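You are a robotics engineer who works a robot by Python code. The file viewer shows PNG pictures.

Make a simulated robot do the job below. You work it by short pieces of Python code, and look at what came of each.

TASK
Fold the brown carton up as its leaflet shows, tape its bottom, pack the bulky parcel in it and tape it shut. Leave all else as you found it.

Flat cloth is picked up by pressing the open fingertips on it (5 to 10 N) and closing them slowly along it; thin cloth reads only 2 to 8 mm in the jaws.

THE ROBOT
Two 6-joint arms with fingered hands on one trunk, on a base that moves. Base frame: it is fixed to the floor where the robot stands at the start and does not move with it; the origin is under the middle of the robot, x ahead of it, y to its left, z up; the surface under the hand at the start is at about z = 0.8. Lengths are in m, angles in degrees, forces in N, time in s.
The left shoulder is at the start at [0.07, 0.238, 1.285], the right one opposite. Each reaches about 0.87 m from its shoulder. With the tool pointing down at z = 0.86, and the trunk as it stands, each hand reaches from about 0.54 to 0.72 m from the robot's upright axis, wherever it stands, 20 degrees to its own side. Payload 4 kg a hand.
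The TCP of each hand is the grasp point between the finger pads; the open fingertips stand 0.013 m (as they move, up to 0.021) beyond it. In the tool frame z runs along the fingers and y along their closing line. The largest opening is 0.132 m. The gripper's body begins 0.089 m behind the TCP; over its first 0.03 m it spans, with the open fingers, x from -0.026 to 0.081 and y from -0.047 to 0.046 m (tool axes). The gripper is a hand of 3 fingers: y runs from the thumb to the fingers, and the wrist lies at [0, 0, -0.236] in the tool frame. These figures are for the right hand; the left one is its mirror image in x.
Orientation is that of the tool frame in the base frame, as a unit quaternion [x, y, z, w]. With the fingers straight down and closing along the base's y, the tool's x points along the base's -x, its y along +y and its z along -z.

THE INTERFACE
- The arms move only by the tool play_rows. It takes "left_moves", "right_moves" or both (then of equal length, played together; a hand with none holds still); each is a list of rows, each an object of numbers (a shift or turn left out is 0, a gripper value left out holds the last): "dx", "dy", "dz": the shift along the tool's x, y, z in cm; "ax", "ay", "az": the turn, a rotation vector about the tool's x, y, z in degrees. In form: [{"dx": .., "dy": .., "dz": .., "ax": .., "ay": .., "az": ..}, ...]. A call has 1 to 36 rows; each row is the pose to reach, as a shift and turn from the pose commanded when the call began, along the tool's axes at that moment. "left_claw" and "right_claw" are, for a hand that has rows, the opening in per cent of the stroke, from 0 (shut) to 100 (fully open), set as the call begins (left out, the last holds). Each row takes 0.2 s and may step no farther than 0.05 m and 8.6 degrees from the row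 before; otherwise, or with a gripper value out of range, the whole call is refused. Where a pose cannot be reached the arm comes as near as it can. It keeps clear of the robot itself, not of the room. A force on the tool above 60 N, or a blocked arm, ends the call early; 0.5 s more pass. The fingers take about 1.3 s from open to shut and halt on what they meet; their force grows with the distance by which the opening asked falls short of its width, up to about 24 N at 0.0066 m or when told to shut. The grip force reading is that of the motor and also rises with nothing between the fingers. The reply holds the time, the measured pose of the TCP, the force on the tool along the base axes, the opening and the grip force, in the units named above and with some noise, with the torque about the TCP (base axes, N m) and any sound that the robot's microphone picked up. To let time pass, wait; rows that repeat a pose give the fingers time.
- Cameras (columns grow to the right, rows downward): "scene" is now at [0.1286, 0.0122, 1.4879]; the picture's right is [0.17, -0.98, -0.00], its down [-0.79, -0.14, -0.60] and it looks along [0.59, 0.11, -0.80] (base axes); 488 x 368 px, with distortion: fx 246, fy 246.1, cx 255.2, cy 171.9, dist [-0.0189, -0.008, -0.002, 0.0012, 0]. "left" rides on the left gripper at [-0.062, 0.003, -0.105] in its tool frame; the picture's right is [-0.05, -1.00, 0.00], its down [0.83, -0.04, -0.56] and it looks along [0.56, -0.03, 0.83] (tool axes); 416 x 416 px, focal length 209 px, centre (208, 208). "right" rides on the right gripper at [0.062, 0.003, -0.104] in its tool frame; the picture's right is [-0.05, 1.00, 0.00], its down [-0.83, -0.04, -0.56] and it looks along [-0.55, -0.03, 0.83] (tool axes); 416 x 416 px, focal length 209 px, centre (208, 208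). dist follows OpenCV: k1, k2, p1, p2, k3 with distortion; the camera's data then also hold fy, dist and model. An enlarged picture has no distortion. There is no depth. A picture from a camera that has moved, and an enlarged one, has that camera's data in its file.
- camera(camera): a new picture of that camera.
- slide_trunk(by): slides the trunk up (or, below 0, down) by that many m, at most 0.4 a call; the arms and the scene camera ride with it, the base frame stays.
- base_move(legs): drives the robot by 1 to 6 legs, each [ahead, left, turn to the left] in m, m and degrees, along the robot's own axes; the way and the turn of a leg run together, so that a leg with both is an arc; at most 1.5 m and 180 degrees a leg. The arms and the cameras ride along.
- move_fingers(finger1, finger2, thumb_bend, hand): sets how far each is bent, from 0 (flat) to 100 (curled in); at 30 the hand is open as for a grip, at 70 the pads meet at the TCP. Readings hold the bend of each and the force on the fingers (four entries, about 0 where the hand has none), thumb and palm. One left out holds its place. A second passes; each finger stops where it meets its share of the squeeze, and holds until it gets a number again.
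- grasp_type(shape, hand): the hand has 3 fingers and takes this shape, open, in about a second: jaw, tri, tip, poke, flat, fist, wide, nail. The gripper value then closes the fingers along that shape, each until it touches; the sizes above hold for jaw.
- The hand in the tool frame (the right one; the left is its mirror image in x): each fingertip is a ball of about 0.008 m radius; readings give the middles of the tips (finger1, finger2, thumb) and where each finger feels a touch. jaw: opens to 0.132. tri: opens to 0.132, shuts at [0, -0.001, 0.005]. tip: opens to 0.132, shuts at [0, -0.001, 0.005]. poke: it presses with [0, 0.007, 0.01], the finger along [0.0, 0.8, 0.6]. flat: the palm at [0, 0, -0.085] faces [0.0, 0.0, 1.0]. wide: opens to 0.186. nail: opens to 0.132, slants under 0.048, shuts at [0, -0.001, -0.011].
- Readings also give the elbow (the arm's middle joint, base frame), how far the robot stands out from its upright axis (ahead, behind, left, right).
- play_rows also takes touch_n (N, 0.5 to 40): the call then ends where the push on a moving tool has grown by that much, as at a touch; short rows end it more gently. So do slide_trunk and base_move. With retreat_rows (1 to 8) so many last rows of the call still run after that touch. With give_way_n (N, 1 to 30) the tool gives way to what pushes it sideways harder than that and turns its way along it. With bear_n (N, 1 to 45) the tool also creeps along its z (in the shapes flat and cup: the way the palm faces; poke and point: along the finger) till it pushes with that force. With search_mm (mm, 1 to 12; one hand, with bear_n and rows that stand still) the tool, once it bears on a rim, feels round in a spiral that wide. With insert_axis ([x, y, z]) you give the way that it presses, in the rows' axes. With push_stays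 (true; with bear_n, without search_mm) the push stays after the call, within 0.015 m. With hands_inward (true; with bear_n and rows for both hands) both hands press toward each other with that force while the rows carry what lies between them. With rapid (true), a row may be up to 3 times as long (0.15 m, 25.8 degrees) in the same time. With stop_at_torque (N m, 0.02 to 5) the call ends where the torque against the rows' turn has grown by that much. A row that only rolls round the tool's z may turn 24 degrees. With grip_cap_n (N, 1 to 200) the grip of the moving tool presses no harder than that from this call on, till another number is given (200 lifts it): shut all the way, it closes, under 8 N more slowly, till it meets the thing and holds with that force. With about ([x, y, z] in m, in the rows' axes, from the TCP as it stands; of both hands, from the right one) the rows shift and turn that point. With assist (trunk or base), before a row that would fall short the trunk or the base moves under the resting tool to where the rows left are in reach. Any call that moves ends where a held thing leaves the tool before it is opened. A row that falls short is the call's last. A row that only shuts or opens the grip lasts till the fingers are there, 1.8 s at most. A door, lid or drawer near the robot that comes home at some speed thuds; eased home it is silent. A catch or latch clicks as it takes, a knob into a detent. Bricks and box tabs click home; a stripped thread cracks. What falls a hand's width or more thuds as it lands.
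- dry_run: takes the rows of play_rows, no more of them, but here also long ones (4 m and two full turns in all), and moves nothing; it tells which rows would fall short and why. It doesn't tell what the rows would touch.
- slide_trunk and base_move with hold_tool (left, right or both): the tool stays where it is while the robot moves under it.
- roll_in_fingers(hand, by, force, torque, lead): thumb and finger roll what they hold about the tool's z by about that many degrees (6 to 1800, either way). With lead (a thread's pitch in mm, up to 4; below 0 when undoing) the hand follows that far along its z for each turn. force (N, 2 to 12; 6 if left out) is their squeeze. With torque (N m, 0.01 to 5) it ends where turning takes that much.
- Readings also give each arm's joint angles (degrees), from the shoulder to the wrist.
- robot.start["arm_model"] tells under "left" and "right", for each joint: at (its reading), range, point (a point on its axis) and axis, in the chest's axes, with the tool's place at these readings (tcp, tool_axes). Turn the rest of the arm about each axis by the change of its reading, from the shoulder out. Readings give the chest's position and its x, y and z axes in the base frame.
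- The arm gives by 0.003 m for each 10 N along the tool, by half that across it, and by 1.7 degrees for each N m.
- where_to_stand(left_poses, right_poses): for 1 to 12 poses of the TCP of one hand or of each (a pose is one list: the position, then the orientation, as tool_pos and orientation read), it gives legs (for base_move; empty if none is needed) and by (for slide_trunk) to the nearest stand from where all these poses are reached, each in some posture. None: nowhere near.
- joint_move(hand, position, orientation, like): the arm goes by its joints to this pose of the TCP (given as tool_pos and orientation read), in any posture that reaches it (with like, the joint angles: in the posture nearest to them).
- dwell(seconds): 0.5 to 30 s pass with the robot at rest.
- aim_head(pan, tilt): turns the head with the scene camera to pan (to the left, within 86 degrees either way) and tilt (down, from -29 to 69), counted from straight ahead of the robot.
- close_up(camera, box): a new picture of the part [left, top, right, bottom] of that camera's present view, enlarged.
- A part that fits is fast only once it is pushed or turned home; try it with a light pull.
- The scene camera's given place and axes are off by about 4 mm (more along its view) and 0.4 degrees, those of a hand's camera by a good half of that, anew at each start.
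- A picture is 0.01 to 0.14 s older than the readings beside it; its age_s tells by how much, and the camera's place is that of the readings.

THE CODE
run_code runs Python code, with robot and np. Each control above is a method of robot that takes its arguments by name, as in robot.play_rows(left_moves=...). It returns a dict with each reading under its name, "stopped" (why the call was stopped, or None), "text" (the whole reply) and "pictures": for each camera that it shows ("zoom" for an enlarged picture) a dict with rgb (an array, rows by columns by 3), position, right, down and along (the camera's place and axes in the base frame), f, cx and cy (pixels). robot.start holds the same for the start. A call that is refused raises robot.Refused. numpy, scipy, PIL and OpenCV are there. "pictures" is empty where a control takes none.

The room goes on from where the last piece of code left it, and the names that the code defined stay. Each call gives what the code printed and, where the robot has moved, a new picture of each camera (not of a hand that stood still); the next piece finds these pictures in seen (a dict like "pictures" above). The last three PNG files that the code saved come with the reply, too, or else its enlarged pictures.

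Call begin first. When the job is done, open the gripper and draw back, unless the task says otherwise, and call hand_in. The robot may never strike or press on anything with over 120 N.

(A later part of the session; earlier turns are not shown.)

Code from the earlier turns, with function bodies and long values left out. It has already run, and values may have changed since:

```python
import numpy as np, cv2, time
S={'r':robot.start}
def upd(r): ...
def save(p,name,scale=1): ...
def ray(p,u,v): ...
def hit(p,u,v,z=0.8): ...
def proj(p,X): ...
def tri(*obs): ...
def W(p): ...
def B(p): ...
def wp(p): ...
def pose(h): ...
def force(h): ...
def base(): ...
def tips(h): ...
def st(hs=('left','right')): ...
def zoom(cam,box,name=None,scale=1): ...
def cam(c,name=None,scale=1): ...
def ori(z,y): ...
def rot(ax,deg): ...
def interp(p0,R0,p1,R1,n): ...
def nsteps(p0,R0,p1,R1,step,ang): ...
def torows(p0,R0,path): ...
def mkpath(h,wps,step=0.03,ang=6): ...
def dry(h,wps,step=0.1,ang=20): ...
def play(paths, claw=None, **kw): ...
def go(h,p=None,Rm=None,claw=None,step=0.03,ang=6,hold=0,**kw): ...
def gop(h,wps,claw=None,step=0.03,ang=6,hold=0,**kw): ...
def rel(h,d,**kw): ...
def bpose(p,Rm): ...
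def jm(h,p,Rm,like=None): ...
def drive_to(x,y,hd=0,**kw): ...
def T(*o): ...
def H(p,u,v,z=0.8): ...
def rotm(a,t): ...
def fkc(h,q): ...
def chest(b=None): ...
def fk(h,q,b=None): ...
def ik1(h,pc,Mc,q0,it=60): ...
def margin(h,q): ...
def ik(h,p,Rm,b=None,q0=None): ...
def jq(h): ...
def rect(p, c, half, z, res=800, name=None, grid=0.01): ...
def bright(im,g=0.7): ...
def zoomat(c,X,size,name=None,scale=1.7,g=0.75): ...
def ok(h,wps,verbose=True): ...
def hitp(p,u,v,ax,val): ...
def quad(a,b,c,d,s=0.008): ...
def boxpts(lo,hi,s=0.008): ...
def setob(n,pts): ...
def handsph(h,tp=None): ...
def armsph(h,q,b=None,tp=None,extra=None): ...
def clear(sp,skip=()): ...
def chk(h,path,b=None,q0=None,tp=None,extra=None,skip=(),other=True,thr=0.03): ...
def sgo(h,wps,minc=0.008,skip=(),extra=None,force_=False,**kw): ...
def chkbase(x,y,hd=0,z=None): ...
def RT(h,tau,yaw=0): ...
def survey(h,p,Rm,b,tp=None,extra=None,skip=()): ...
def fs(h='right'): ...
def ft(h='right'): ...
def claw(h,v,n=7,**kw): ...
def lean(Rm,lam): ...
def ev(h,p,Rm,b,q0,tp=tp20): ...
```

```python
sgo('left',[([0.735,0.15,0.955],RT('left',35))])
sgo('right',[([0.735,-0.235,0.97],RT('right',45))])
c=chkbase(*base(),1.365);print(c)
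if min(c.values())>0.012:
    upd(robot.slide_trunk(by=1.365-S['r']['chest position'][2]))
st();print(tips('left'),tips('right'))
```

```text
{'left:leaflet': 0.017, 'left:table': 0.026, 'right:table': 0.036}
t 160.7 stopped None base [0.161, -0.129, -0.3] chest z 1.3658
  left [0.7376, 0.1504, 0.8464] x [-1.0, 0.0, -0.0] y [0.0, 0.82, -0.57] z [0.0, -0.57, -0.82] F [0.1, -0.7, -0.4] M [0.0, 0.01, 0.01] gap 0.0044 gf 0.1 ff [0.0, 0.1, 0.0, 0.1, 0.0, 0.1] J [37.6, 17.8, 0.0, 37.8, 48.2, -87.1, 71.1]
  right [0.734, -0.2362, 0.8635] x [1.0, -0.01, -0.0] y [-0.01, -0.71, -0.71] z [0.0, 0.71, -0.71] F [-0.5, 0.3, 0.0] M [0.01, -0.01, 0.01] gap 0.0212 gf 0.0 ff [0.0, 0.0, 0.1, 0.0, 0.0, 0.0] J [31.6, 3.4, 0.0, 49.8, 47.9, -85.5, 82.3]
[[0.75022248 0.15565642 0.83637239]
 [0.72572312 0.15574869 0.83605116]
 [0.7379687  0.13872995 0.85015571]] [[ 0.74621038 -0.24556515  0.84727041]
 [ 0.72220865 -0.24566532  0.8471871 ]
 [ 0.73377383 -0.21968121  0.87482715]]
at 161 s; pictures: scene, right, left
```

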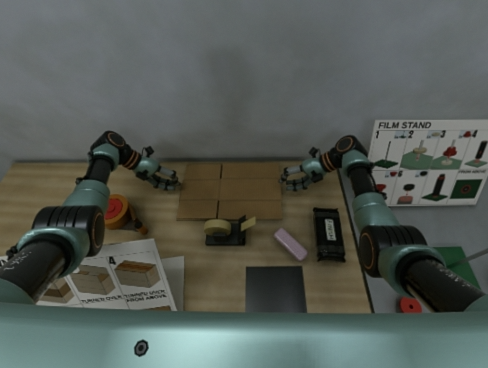

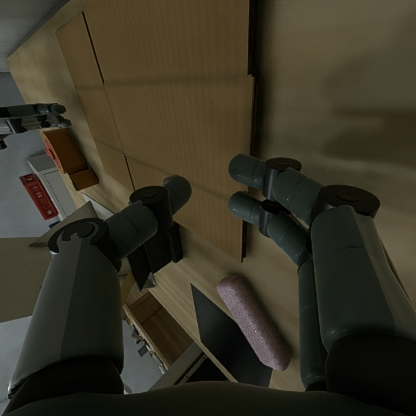

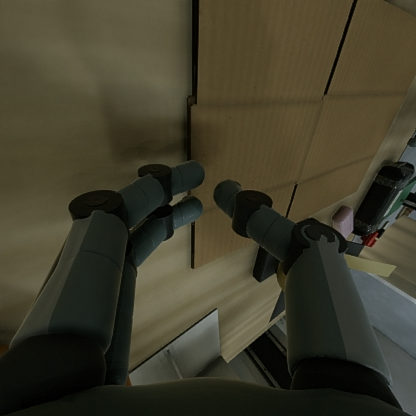

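```python
def touch(h,d,n=2.5,step=0.003,**kw):
    r=rel(h,d,step=step,touch_n=n,**kw);return r
touch('left',[0,0,-0.03]);st('left');print(tips('left'))
touch('right',[0,0,-0.04]);st('right');print(tips('right'))
z=zoom('right',[150,20,350,280]);save(bright(z['rgb'],0.6),'a.png',2);E1=z
z=zoom('left',[100,40,300,280]);save(bright(z['rgb'],0.6),'b.png',2);E2=z
```

```text
t 163.5 stopped stopped in row 10 (left hand): the force on the tool changed by as much as was asked; the commanded pose now lies on the row's line, as far along as the tool got base [0.161, -0.129, -0.3] chest z 1.3658
  left [0.7385, 0.1497, 0.8176] x [-1.0, 0.0, -0.0] y [0.0, 0.82, -0.57] z [0.0, -0.57, -0.82] F [0.5, 0.4, 1.7] M [0.02, 0.0, -0.02] gap 0.0043 gf 0.1 ff [0.4, 0.6, 0.0, 0.1, 0.0, 0.0] J [46.8, 16.6, 0.0, 15.8, 46.4, -78.2, 61.2]
[[0.75111037 0.15494112 0.80757239]
 [0.72661102 0.1550334  0.80725116]
 [0.7388566  0.13801466 0.82135571]]
t 167.0 stopped stopped in row 14 (right hand): the force on the tool changed by as much as was asked; the commanded pose now lies on the row's line, as far along as the tool got base [0.161, -0.129, -0.3] chest z 1.3658
  right [0.7343, -0.2359, 0.8261] x [1.0, -0.01, -0.0] y [-0.01, -0.71, -0.7] z [0.0, 0.7, -0.71] F [0.2, 0.2, 0.0] M [-0.04, -0.04, 0.02] gap 0.021 gf 0.1 ff [0.5, 0.0, 0.0, 0.0, 0.0, 0.0] J [35.7, 3.0, 0.0, 36.0, 48.5, -78.9, 75.0]
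[[ 0.74667613 -0.24458992  0.8084932 ]
 [ 0.72247414 -0.24543311  0.8098321 ]
 [ 0.73399861 -0.21930413  0.83735234]]
at 167 s; pictures: scene, right, left, a.png, b.png
```

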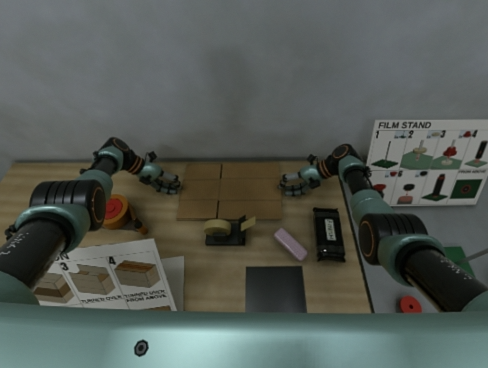

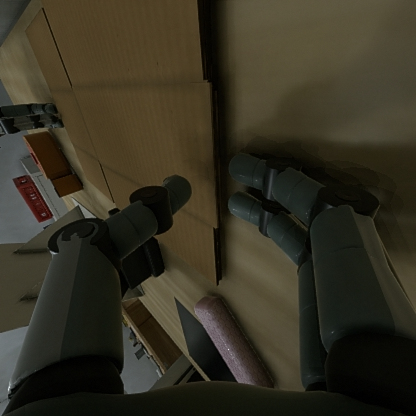

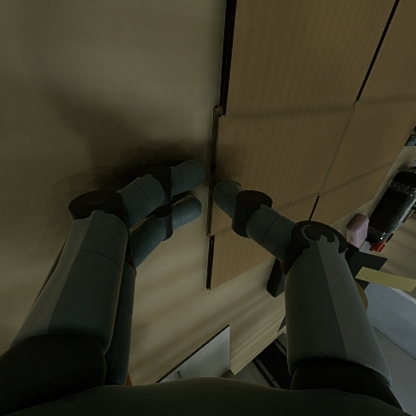

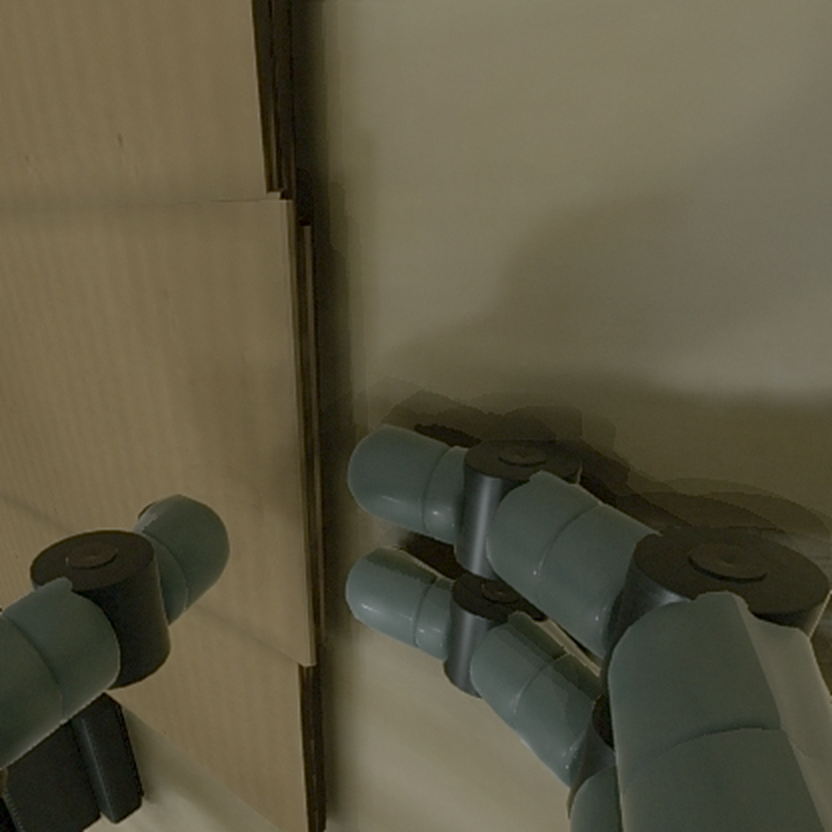

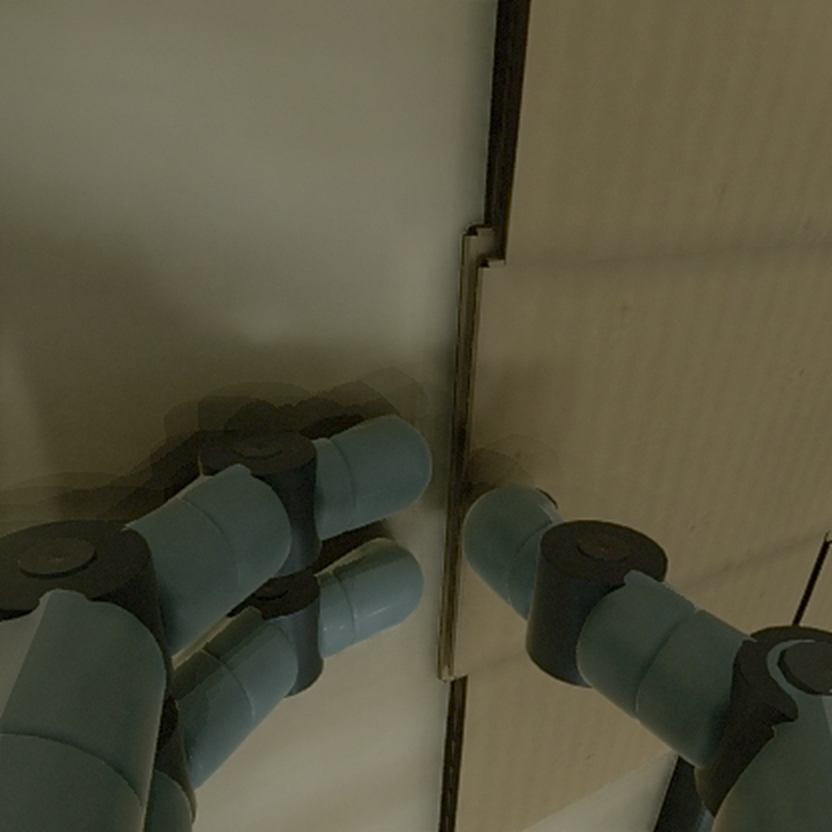

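```python
ZT=0.80
rel('left',[0,0,0.002]);rel('left',[0,-0.012,0],step=0.004)
rel('right',[0,0,0.0005])
touch('right',[0,0.028,0],n=4,step=0.002);st();print(tips('left'),tips('right'))
print([l for l in S['r']['text'].split('\n') if 'touch' in l])
z=zoom('right',[150,20,350,280]);save(bright(z['rgb'],0.6),'a.png',1.5);E1=z
```

```text
t 173.0 stopped stopped in row 12 (right hand): the force on the tool changed by as much as was asked; the commanded pose now lies on the row's line, as far along as the tool got base [0.161, -0.129, -0.3] chest z 1.3658
  left [0.738, 0.1386, 0.8227] x [-1.0, 0.0, 0.0] y [0.0, 0.82, -0.57] z [-0.0, -0.57, -0.82] F [-0.1, 1.3, 0.4] M [0.01, -0.02, 0.02] gap 0.0057 gf 0.2 ff [0.9, 0.6, 0.0, 0.0, 0.0, 0.0] J [40.8, 16.1, 0.0, 27.9, 46.8, -81.8, 66.8]
  right [0.736, -0.2199, 0.8272] x [1.0, -0.01, -0.0] y [-0.01, -0.71, -0.7] z [0.0, 0.7, -0.71] F [-0.3, -0.1, 0.5] M [-0.01, -0.01, 0.02] gap 0.0214 gf 0.1 ff [0.4, 0.8, 0.1, 0.1, 0.1, 0.0] J [35.6, 1.3, 0.0, 36.4, 47.2, -78.1, 76.3]
[[0.7503245  0.1452706  0.81246622]
 [0.72592438 0.1446475  0.81279179]
 [0.73842253 0.12696636 0.82642717]] [[ 0.74793975 -0.22953954  0.81058816]
 [ 0.72334214 -0.22904195  0.81057954]
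 [ 0.73576544 -0.20327047  0.83845234]]
['left_touch: [[-0.014, 0.0087, 0.0125], [0.0095, 0.0085, 0.0122], -]', 'right_touch: [[0.0114, 0.0141, 0.0103], [-0.0118, 0.0133, 0.0105], -]']
at 173 s; pictures: scene, right, left, a.png
```

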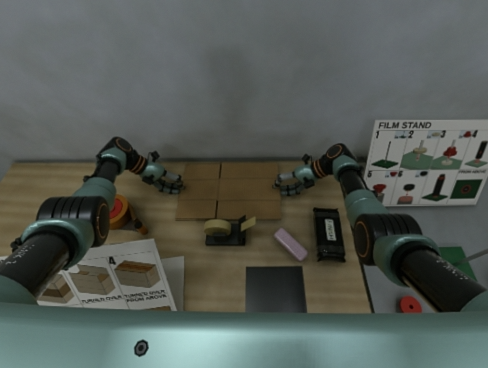

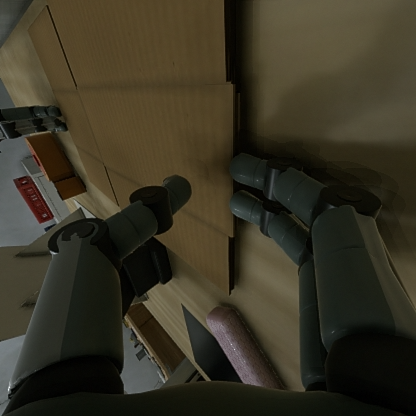

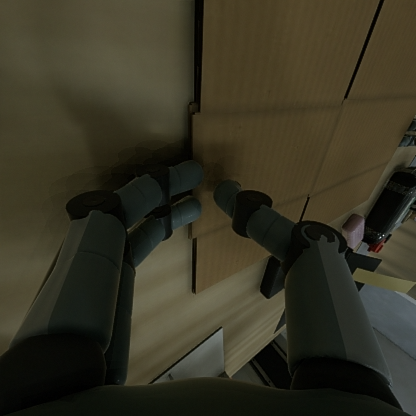

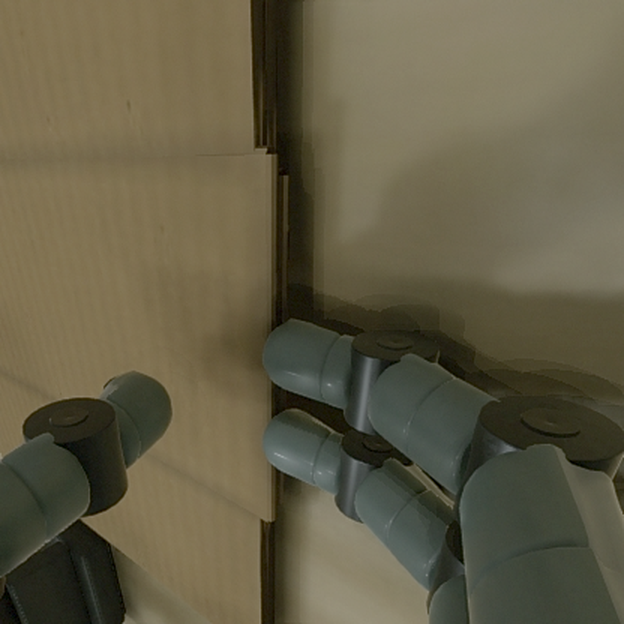

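```python
def ff(h): 
    return S['r'][h+'_finger forces']
def brief(hs=('left','right')):
    if isinstance(hs,str): hs=(hs,)
    print(S['r']['t'],'|'.join(' %s %s F%s ff%s '%(h[0],np.round(pose(h)[0],4).tolist(),np.round(force(h),1).tolist(),[ff(h)[i] for i in (0,1,4)]) for h in hs),S['r']['stopped'] or '')
rel('left',[0,0,-0.003]);brief()
p=pose('right')[0]
go('right',p+[0,0.002,0]);brief()
go('right',p+[0,0.004,0.006],step=0.003);brief()
go('right',p+[0,0.007,0.016],step=0.003);brief()
z=zoom('right',[150,20,350,280]);save(bright(z['rgb'],0.6),'a.png',1.5)
zoomat('scene',[0.7,-0.04,0.82],0.55,'b.png');
```

```text
173.7  l [0.7377, 0.1408, 0.8195] F[-0.8, 3.5, 2.6] ff[4.3, 0.2, 0.0] | r [0.7358, -0.2202, 0.8272] F[-0.6, -1.1, 0.3] ff[0.6, 1.1, 0.0]  
174.4  l [0.7378, 0.1406, 0.8197] F[-1.0, 2.7, 2.2] ff[3.7, 0.2, 0.0] | r [0.7356, -0.2175, 0.8269] F[0.1, -3.4, 0.4] ff[1.2, 1.9, 0.0]  
175.5  l [0.7376, 0.1391, 0.8198] F[-0.7, 3.1, 4.0] ff[4.6, 0.6, 0.0] | r [0.7345, -0.2162, 0.8333] F[-0.1, -6.3, -0.9] ff[2.0, 3.7, 0.0]  
176.8  l [0.7375, 0.1405, 0.82] F[-0.1, 5.6, 4.4] ff[5.3, 2.0, 0.0] | r [0.7362, -0.2147, 0.8443] F[-0.5, -6.3, 0.3] ff[3.3, 3.7, 0.0]
at 177 s; pictures: scene, right, a.png, b.png
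```

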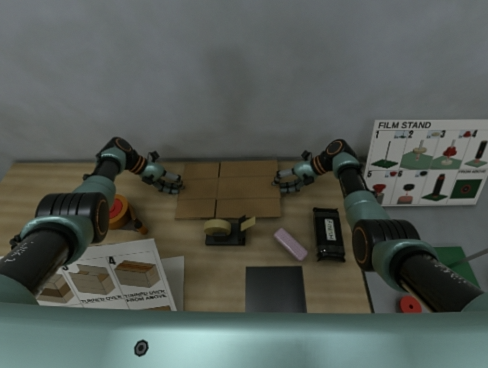

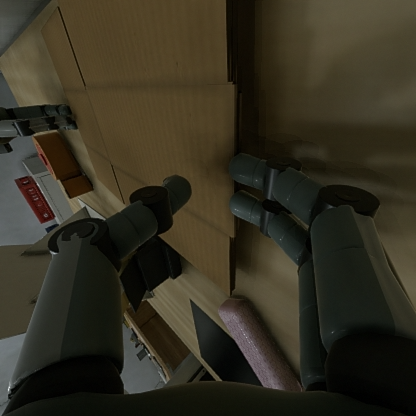

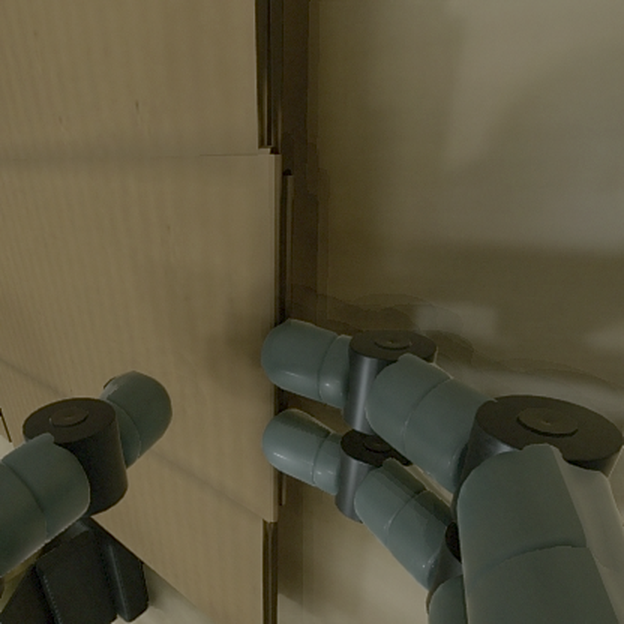

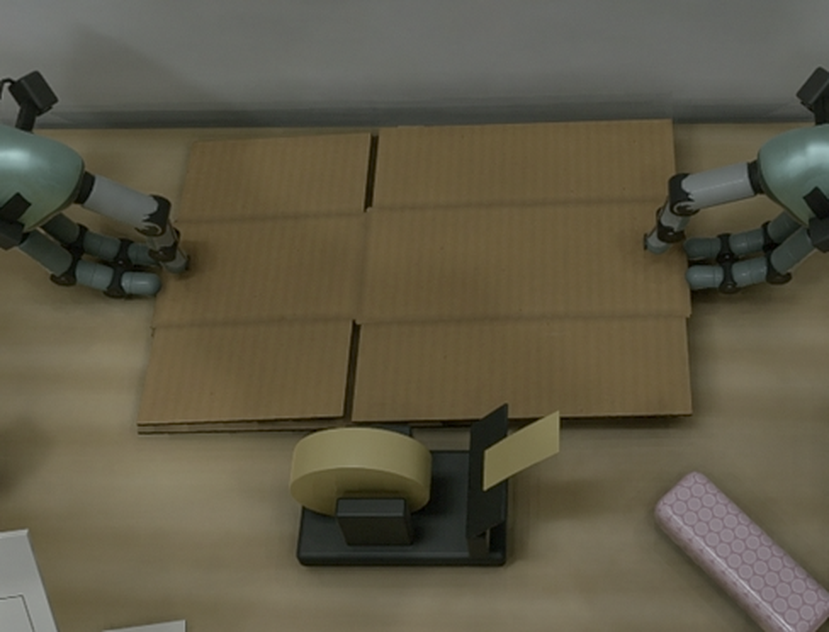

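```python
p=pose('right')[0]
for k,(dy,dz) in enumerate([(0.003,0.002),(0.006,0.005),(0.009,0.009),(0.012,0.014)]):
    go('right',p+[0,dy,dz],step=0.003);brief()
    if abs(force('right')[1])>16: break
z=zoom('right',[150,20,350,280]);save(bright(z['rgb'],0.6),'a.png',1.5)
zoomat('scene',[0.7,-0.04,0.82],0.55,'b.png');
```

```text
177.7  l [0.7384, 0.1423, 0.8206] F[-0.5, 6.6, 4.9] ff[5.1, 2.8, 0.0] | r [0.736, -0.2139, 0.8461] F[0.1, -7.7, -0.4] ff[3.9, 4.6, 0.1]  
178.6  l [0.7398, 0.1431, 0.8222] F[0.3, 8.9, 5.5] ff[7.0, 3.4, 0.1] | r [0.7356, -0.2113, 0.8479] F[0.3, -11.6, 1.1] ff[5.2, 7.1, 0.1]  
179.7  l [0.7384, 0.145, 0.8212] F[0.2, 10.0, 4.9] ff[8.1, 4.1, 0.1] | r [0.7374, -0.2069, 0.8541] F[-0.3, -14.2, 1.8] ff[5.0, 10.5, 0.0]  
180.8  l [0.7395, 0.1456, 0.8212] F[-0.2, 14.5, 5.2] ff[6.6, 8.3, 0.1] | r [0.7368, -0.2042, 0.8601] F[0.2, -17.0, 2.1] ff[7.4, 12.2, 0.1]
at 181 s; pictures: scene, right, left, a.png, b.png
```

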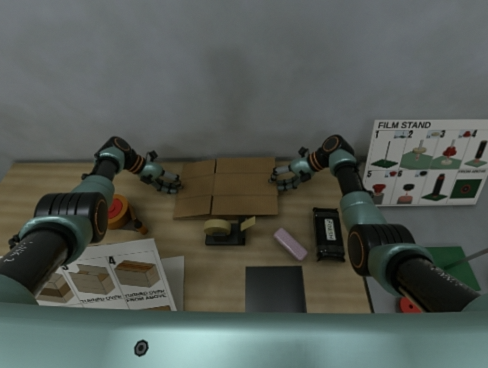

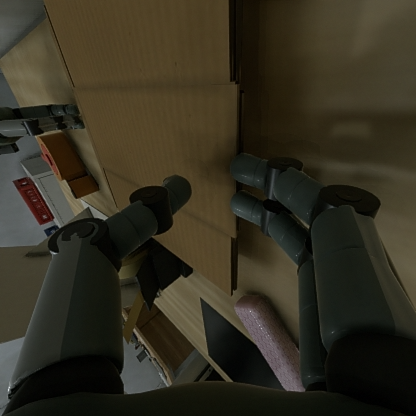

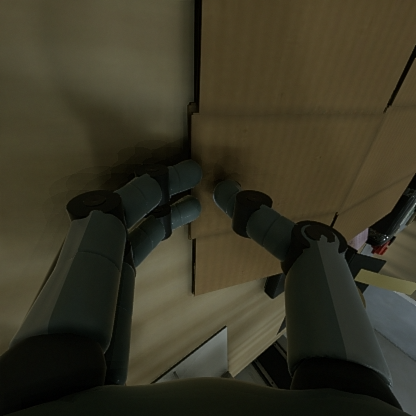

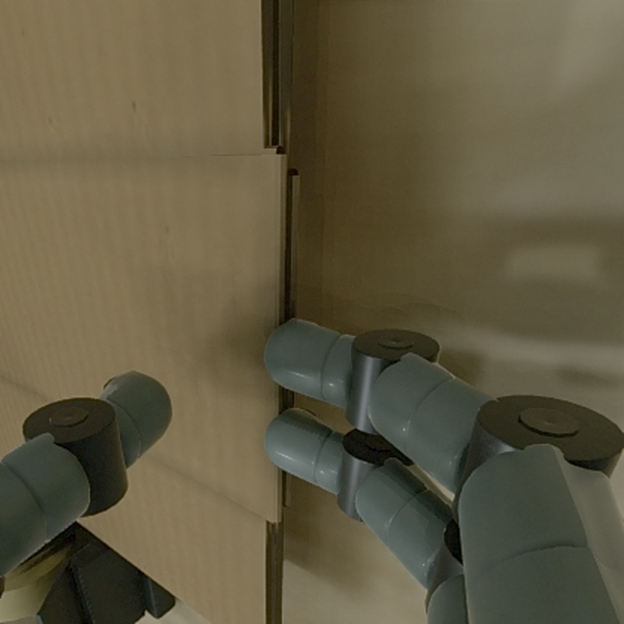

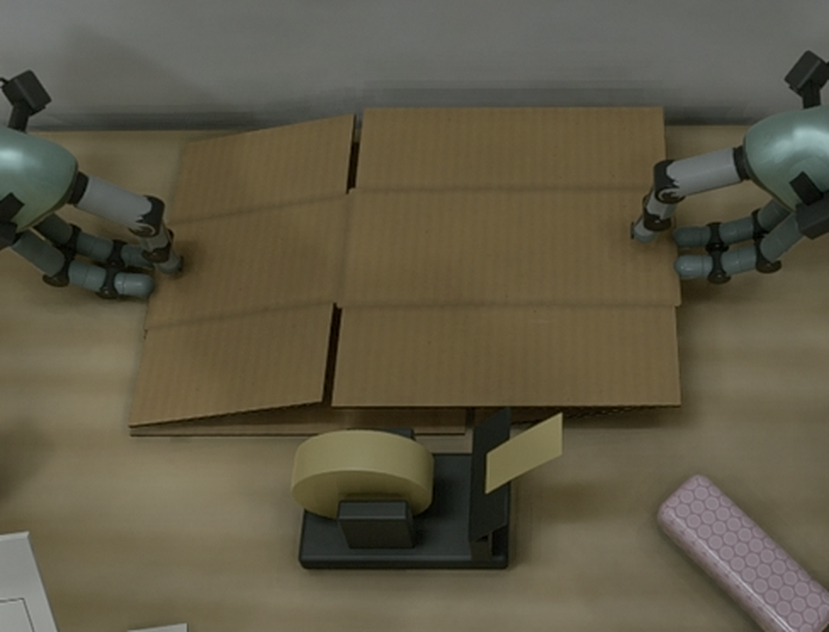

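```python
Wd=0.139;Ln=0.219
pR=pose('right')[0];th0=17
def arcp(th): return pR+Wd*np.array([0,np.cos(np.radians(th0))-np.cos(np.radians(th)),np.sin(np.radians(th))-np.sin(np.radians(th0))])
for th in (22,27,32,38,44):
    go('right',arcp(th),step=0.005);print(th,end=' ');brief()
    if np.linalg.norm(force('right'))>24 or np.linalg.norm(force('right'))<1.5: break
zoomat('scene',[0.7,-0.04,0.85],0.55,'b.png');
```

```text
22 181.9  l [0.7393, 0.1463, 0.821] F[1.1, 15.9, 4.0] ff[6.6, 8.7, 0.0] | r [0.7366, -0.1994, 0.8727] F[-0.5, -18.0, 5.1] ff[8.6, 13.4, 0.1]  
27 183.0  l [0.739, 0.1467, 0.8213] F[0.4, 17.3, 4.2] ff[8.3, 6.9, 1.4] | r [0.7378, -0.1953, 0.882] F[-0.1, -17.9, 4.1] ff[8.3, 15.6, 0.0]  
32 184.1  l [0.7392, 0.1468, 0.8231] F[-0.8, 15.9, 7.2] ff[7.2, 7.0, 10.9] | r [0.737, -0.1885, 0.894] F[1.7, -15.4, 4.8] ff[8.4, 16.9, 0.0]  
38 185.2  l [0.7381, 0.1473, 0.8246] F[-0.6, 14.7, 12.5] ff[8.1, 0.1, 16.8] | r [0.7354, -0.1816, 0.9051] F[2.0, -15.4, 5.2] ff[9.6, 16.7, 0.0]  
44 186.5  l [0.7396, 0.1473, 0.8284] F[-0.9, 16.7, 15.4] ff[0.0, 0.0, 23.1] | r [0.7352, -0.1719, 0.9166] F[-2.7, -16.7, 8.1] ff[8.2, 18.2, 0.0]
at 186 s; pictures: scene, right, left, b.png
```

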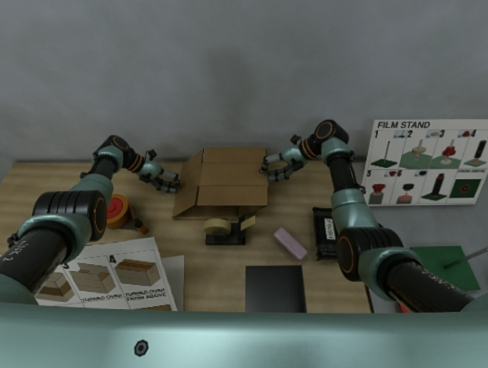

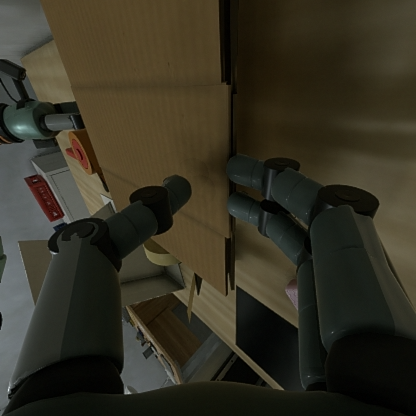

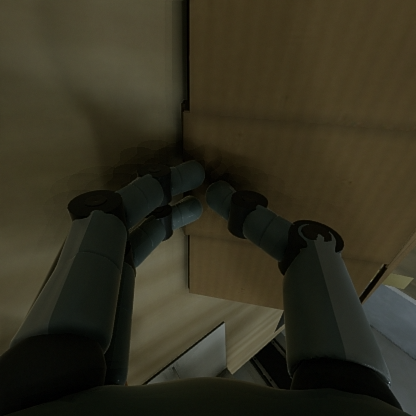

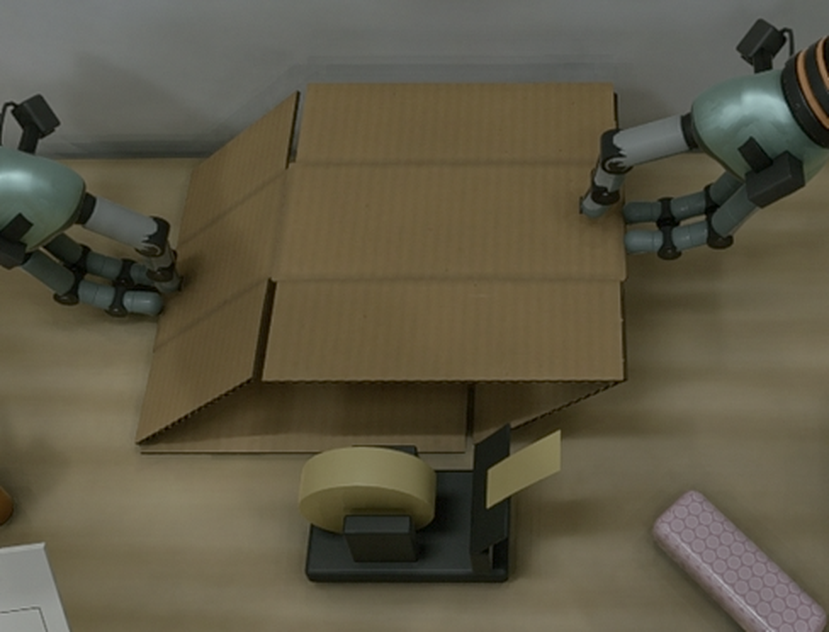

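```python
RL=RT('left',35)
for k in range(4):
    rel('left',[0,0.003,0.0]);brief()
    if abs(force('right')[1])<7: break
upd(robot.dwell(seconds=1.5));brief()
zoomat('scene',[0.7,-0.04,0.85],0.55,'b.png');
```

```text
187.2  l [0.7398, 0.1505, 0.8265] F[-0.1, 16.4, 13.7] ff[0.0, 0.1, 21.5] | r [0.7356, -0.1716, 0.9183] F[-2.0, -18.1, 8.5] ff[8.8, 15.8, 0.0]  
187.9  l [0.7377, 0.1537, 0.8253] F[-0.1, 16.7, 12.5] ff[0.1, 0.0, 20.3] | r [0.7359, -0.1716, 0.9183] F[-3.1, -16.8, 9.3] ff[9.9, 14.2, 0.0]  
188.7  l [0.7394, 0.1537, 0.8255] F[-0.3, 14.5, 11.9] ff[0.0, 0.0, 18.3] | r [0.736, -0.1718, 0.9185] F[-3.0, -16.1, 8.6] ff[7.9, 14.7, 0.0]  
189.4  l [0.7386, 0.154, 0.8258] F[0.2, 10.0, 11.9] ff[0.0, 0.0, 15.1] | r [0.7367, -0.1724, 0.9192] F[-1.8, -14.7, 8.0] ff[7.2, 14.5, 0.0]  
190.9  l [0.7378, 0.1536, 0.8255] F[-0.9, 7.3, 12.9] ff[0.0, 0.1, 14.3] | r [0.7367, -0.1718, 0.9193] F[-2.2, -14.3, 8.8] ff[6.1, 15.2, 0.1]
at 191 s; pictures: scene, left, b.png
```

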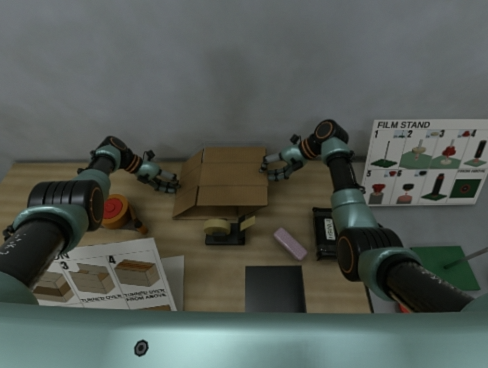

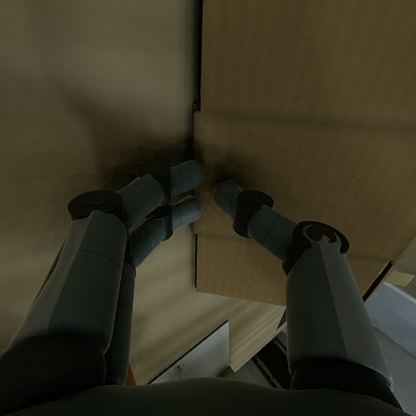

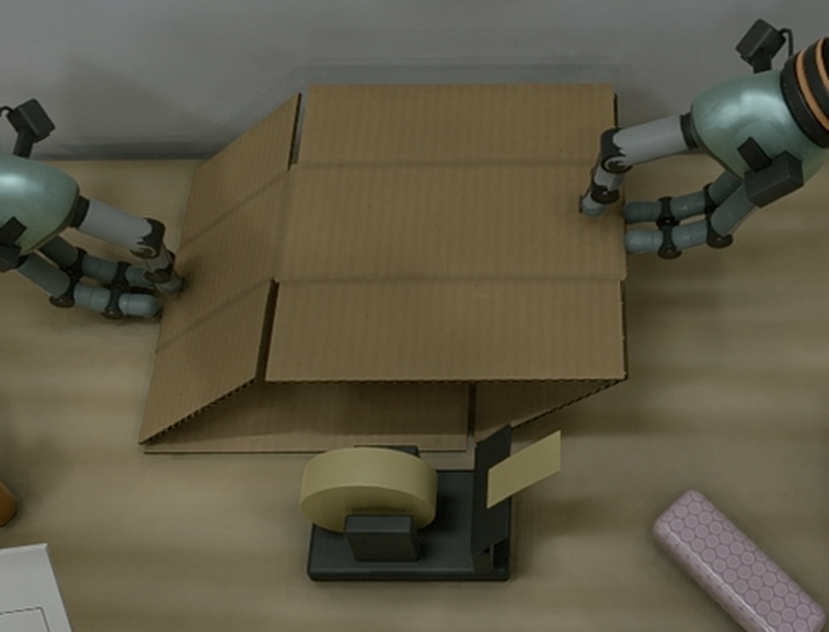

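```python
def rel2(dl,dr,step=0.005,**kw):
    paths={}
    for h,d in (('left',dl),('right',dr)):
        if d is None: continue
        p,Rm=pose(h);n=max(1,int(np.ceil(max(np.linalg.norm(x) for x in (dl,dr) if x is not None)/step)))
        paths[h]=interp(p,Rm,p+np.array(d,float),Rm,n)
    return play(paths,**kw)
th=44
rel('right',[0,-0.003,0.003]);brief()
rel('right',[0,-0.002,0.002]);brief()
for k in range(5):
    t=np.radians(th);rad=np.array([0,-np.cos(t),np.sin(t)])
    F=force('right');fr=F@rad
    # force along the diagonal is what opens it; relieve the excess
    dia=np.array([0,-(Ln+Wd*np.cos(t)),Wd*np.sin(t)]);dia/=np.linalg.norm(dia)
    a=np.linalg.solve(np.stack([dia[1:],rad[1:]],1),F[1:])
    corr=np.clip((a[1]-1.0)*0.0005,-0.002,0.004)
    t2=np.radians(th+5);d=Wd*np.array([0,np.cos(t)-np.cos(t2),np.sin(t2)-np.sin(t)])+corr*rad
    rel2([0,0.0015,0],d);th+=5;print(th,np.round(a,1),end=' ');brief()
    if np.linalg.norm(force('right'))>22 or np.linalg.norm(force('right'))<1.0: break
zoomat('scene',[0.7,-0.04,0.85],0.55,'b.png');
```

```text
191.6  l [0.738, 0.1538, 0.8254] F[-1.4, 8.5, 13.9] ff[0.0, 0.0, 15.3] | r [0.7364, -0.1713, 0.9204] F[0.3, -10.0, 4.0] ff[3.1, 10.8, 0.0]  
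192.2  l [0.738, 0.154, 0.825] F[-3.0, 7.0, 14.6] ff[0.0, 0.0, 14.7] | r [0.7345, -0.1701, 0.9203] F[0.2, -7.3, 1.5] ff[1.0, 8.5, 0.0]  
49 [ 8.7 -1.5] 193.5  l [0.7406, 0.1565, 0.8245] F[-0.3, 7.3, 12.2] ff[0.0, 0.0, 13.9] | r [0.7359, -0.1609, 0.9278] F[-1.5, -6.1, 2.2] ff[5.0, 4.3, 0.1]  
54 [6.3 0.2] 194.6  l [0.7398, 0.1584, 0.8256] F[0.2, 7.9, 12.2] ff[0.0, 0.0, 13.3] | r [0.7346, -0.1503, 0.9352] F[0.2, -6.8, 3.0] ff[3.2, 5.4, 0.0]  
59 [6.7 0.8] 195.7  l [0.7399, 0.1599, 0.8251] F[0.9, 9.9, 13.2] ff[0.0, 0.1, 13.8] | r [0.7358, -0.1407, 0.9419] F[-0.7, -5.9, 4.3] ff[2.7, 5.4, 0.0]  
64 [4.8 2.9] 196.8  l [0.741, 0.1621, 0.824] F[0.3, 8.3, 9.7] ff[0.0, 0.1, 12.0] | r [0.7359, -0.1295, 0.9493] F[-0.1, -3.3, 2.8] ff[0.8, 3.6, 0.1]  
69 [2.7 1.9] 198.0  l [0.737, 0.1602, 0.8208] F[-1.4, 4.2, 2.1] ff[0.1, 0.0, 5.0] | r [0.7358, -0.1178, 0.954] F[0.2, -2.6, 0.6] ff[2.0, 0.7, 0.0]
at 198 s; pictures: scene, right, left, b.png
```

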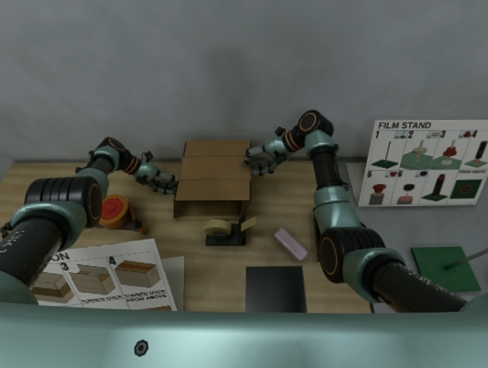

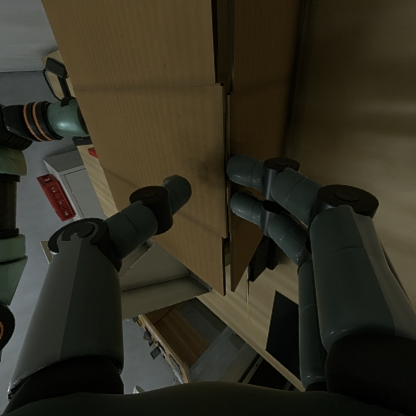

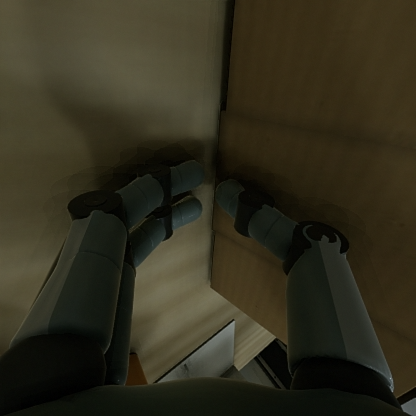

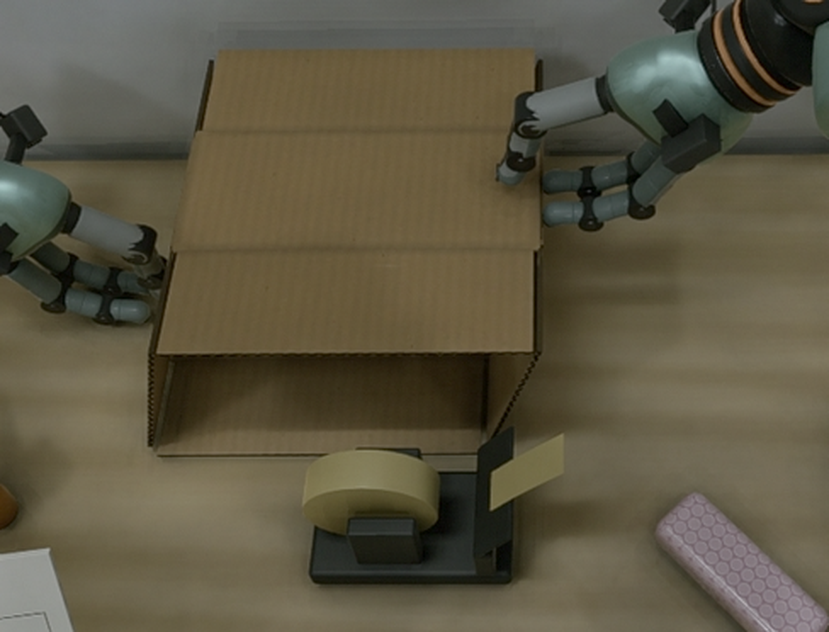

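```python
def arcstep(dth,corr=0,dl=None):
    global th
    t=np.radians(th);rad=np.array([0,-np.cos(t),np.sin(t)]);t2=np.radians(th+dth)
    d=Wd*np.array([0,np.cos(t)-np.cos(t2),np.sin(t2)-np.sin(t)])+corr*rad
    rel2(dl,d);th+=dth;print(th,end=' ');brief()
for k in range(5):
    arcstep(-5)
    if sum(ff('right')[:2])<0.25: break
zoomat('scene',[0.7,-0.04,0.85],0.55,'b.png');
```

```text
64 199.1  l [0.7369, 0.1585, 0.8199] F[1.3, 0.7, 1.9] ff[0.0, 0.1, 1.5] | r [0.7367, -0.1291, 0.947] F[-0.9, -2.4, 0.4] ff[0.8, 0.6, 0.0]  
59 200.1  l [0.7366, 0.1583, 0.8194] F[-0.4, 0.9, 0.2] ff[0.1, 0.0, 0.5] | r [0.7355, -0.1394, 0.9409] F[-0.1, -0.7, -0.1] ff[0.1, 0.6, 0.0]  
54 201.1  l [0.7367, 0.1585, 0.8194] F[0.3, -0.3, -0.4] ff[0.0, 0.0, 0.5] | r [0.7352, -0.1496, 0.9353] F[0.2, -0.1, -0.7] ff[0.0, 0.5, 0.0]  
49 202.0  l [0.738, 0.1581, 0.8195] F[0.3, 0.2, -0.9] ff[0.0, 0.1, 0.2] | r [0.7377, -0.1578, 0.9259] F[-0.7, -0.6, -0.3] ff[0.1, 0.5, 0.0]  
44 202.9  l [0.738, 0.1582, 0.8195] F[1.2, 0.5, 0.5] ff[0.0, 0.0, 0.0] | r [0.7347, -0.168, 0.9176] F[0.4, -1.1, -0.5] ff[0.0, 0.2, 0.1]
at 203 s; pictures: scene, right, b.png
```

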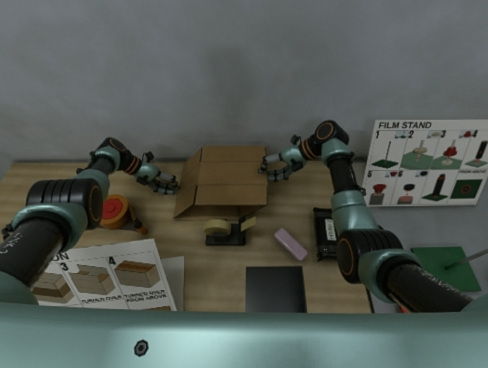

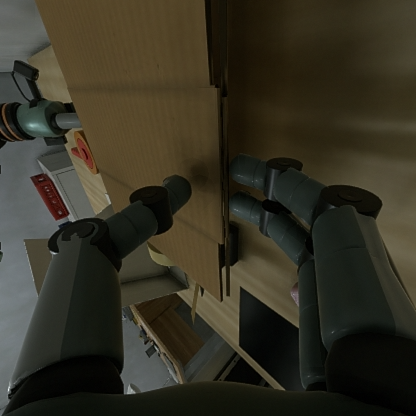

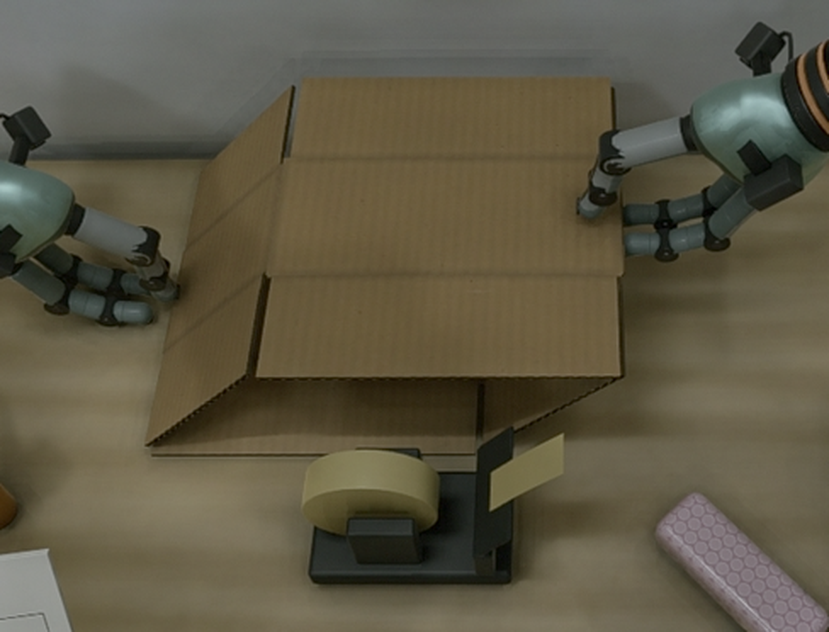

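```python
rel('left',[0,0.006,0.003])
upd(robot.slide_trunk(by=0.085,hold_tool='right'));st()
sgo('left',[([0.735,0.24,1.04],RT('left',25))])
print(dry('right',[([0.735,-0.10,0.95],None),([0.735,-0.03,0.935],None),([0.735,-0.01,0.92],None)],0.03))
st()
```

```text
t 205.4 stopped None base [0.161, -0.129, -0.3] chest z 1.45
  left [0.7375, 0.1646, 0.9058] x [-1.0, 0.0, 0.0] y [-0.0, 0.82, -0.57] z [-0.0, -0.57, -0.82] F [-0.3, 0.3, 0.2] M [-0.02, -0.0, 0.0] gap 0.0062 gf 0.1 ff [0.0, 0.0, 0.0, 0.0, 0.0, 0.1] J [47.3, 17.9, 0.0, 15.0, 46.8, -79.0, 60.1]
  right [0.7374, -0.168, 0.917] x [1.0, -0.01, -0.0] y [-0.01, -0.71, -0.71] z [0.0, 0.71, -0.71] F [-0.8, -0.3, -0.2] M [0.02, 0.0, -0.01] gap 0.0216 gf 0.1 ff [0.1, 0.2, 0.0, 0.1, 0.0, 0.0] J [35.3, -3.6, 0.0, 38.0, 43.5, -76.2, 79.9]
right hand would fall short: row 7 (row 7: the arm is stretched; short by 0.014 m and 0.0 degrees; the last pose is in reach with the trunk moved by -0.6 m; with assist the robot looks for a place from which the rows are in reach)
right fingertips at the last pose, as now bent (base frame): [[0.692, 0.281, 0.904], [0.67, 0.271, 0.904], [0.67, 0.301, 0.932]]
t 207.9 stopped None base [0.161, -0.129, -0.3] chest z 1.4499
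  left [0.7341, 0.2393, 1.0426] x [-1.0, -0.0, -0.0] y [-0.0, 0.91, -0.42] z [0.0, -0.42, -0.91] F [0.8, 0.5, 0.2] M [-0.0, -0.03, 0.03] gap 0.0062 gf 0.1 ff [0.0, 0.0, 0.0, 0.0, 0.0, 0.1] J [35.7, 27.8, 0.0, 60.8, 47.3, -103.3, 82.0]
  right [0.7376, -0.1676, 0.9174] x [1.0, -0.01, -0.0] y [-0.01, -0.71, -0.71] z [0.0, 0.71, -0.71] F [0.9, -0.6, -1.0] M [-0.03, 0.03, 0.02] gap 0.0218 gf 0.0 ff [0.1, 0.2, 0.0, 0.0, 0.0, 0.1] J [35.2, -3.6, 0.0, 38.2, 43.4, -76.3, 80.1]
at 208 s; pictures: scene, left
```

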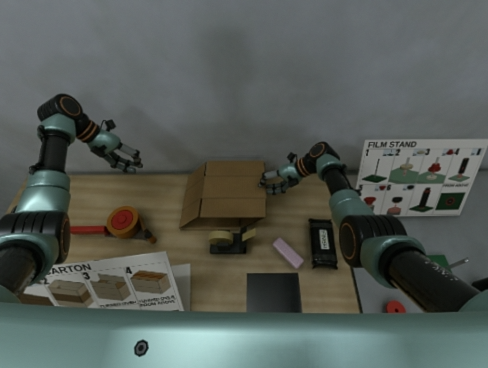

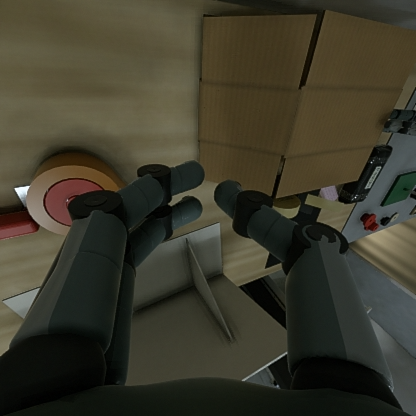

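```python
sgo('left',[([0.737,0.168,0.908],RT('left',35))])
upd(robot.slide_trunk(by=-0.085,hold_tool='right'))
go('left',[0.737,0.159,0.8205],step=0.005);st()
for k in range(5): arcstep(6)
for k in range(2): arcstep(5,corr=-0.001)
zoomat('scene',[0.7,-0.04,0.85],0.55,'b.png');print(tips('right'))
```

```text
t 212.7 stopped None base [0.161, -0.129, -0.3] chest z 1.3636
  left [0.7369, 0.1607, 0.8208] x [-1.0, 0.0, 0.0] y [0.0, 0.82, -0.57] z [-0.0, -0.57, -0.82] F [0.3, 1.7, 1.6] M [-0.05, -0.03, 0.02] gap 0.0064 gf 0.1 ff [0.1, 0.1, 0.0, 0.0, 3.4, 0.0] J [45.4, 17.6, 0.0, 18.9, 46.5, -80.0, 62.1]
  right [0.7361, -0.1668, 0.9194] x [1.0, -0.01, -0.0] y [-0.01, -0.71, -0.7] z [0.0, 0.7, -0.71] F [0.5, -0.6, 0.4] M [-0.0, -0.01, 0.01] gap 0.0219 gf 0.1 ff [0.3, 0.7, 0.0, 0.1, 0.0, 0.1] J [30.0, -4.3, 0.0, 62.7, 41.1, -90.5, 93.2]
50 213.7  l [0.7372, 0.1614, 0.8218] F[-0.5, 3.3, 5.7] ff[0.1, 0.0, 5.3] | r [0.736, -0.1565, 0.9286] F[1.0, -0.4, -0.9] ff[0.6, 0.6, 0.0]  
56 214.8  l [0.7366, 0.1612, 0.8219] F[0.7, 5.1, 5.1] ff[0.0, 0.1, 6.4] | r [0.7372, -0.1447, 0.9363] F[-0.9, -2.4, 0.3] ff[0.8, 1.0, 0.1]  
62 215.9  l [0.7363, 0.1616, 0.8209] F[0.8, 3.8, 4.4] ff[0.0, 0.0, 4.8] | r [0.737, -0.1315, 0.9461] F[-0.3, -1.8, 0.4] ff[0.6, 1.0, 0.0]  
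68 217.0  l [0.7362, 0.1614, 0.8204] F[-0.4, 3.3, 2.9] ff[0.0, 0.1, 3.5] | r [0.7355, -0.1201, 0.951] F[-1.1, -2.7, 0.8] ff[0.9, 0.9, 0.0]  
74 218.0  l [0.7349, 0.1609, 0.8215] F[0.6, 2.7, 1.5] ff[0.0, 0.0, 3.6] | r [0.7349, -0.1056, 0.9555] F[0.4, -2.4, 0.5] ff[0.9, 1.0, 0.1]  
79 219.1  l [0.7362, 0.1611, 0.8198] F[0.2, 3.2, 2.2] ff[0.0, 0.0, 3.2] | r [0.7369, -0.0929, 0.9584] F[0.1, -0.8, 0.5] ff[1.0, 0.8, 0.0]  
84 220.0  l [0.7361, 0.1606, 0.8196] F[0.4, 1.5, 0.5] ff[0.0, 0.0, 2.5] | r [0.7349, -0.0904, 0.9585] F[-0.7, -2.3, 0.1] ff[0.2, 1.3, 0.0]  
[[ 0.74640139 -0.09936255  0.94250636]
 [ 0.72239935 -0.09951043  0.94213171]
 [ 0.73460144 -0.0738068   0.96979454]]
at 220 s; pictures: scene, right, left, b.png
```

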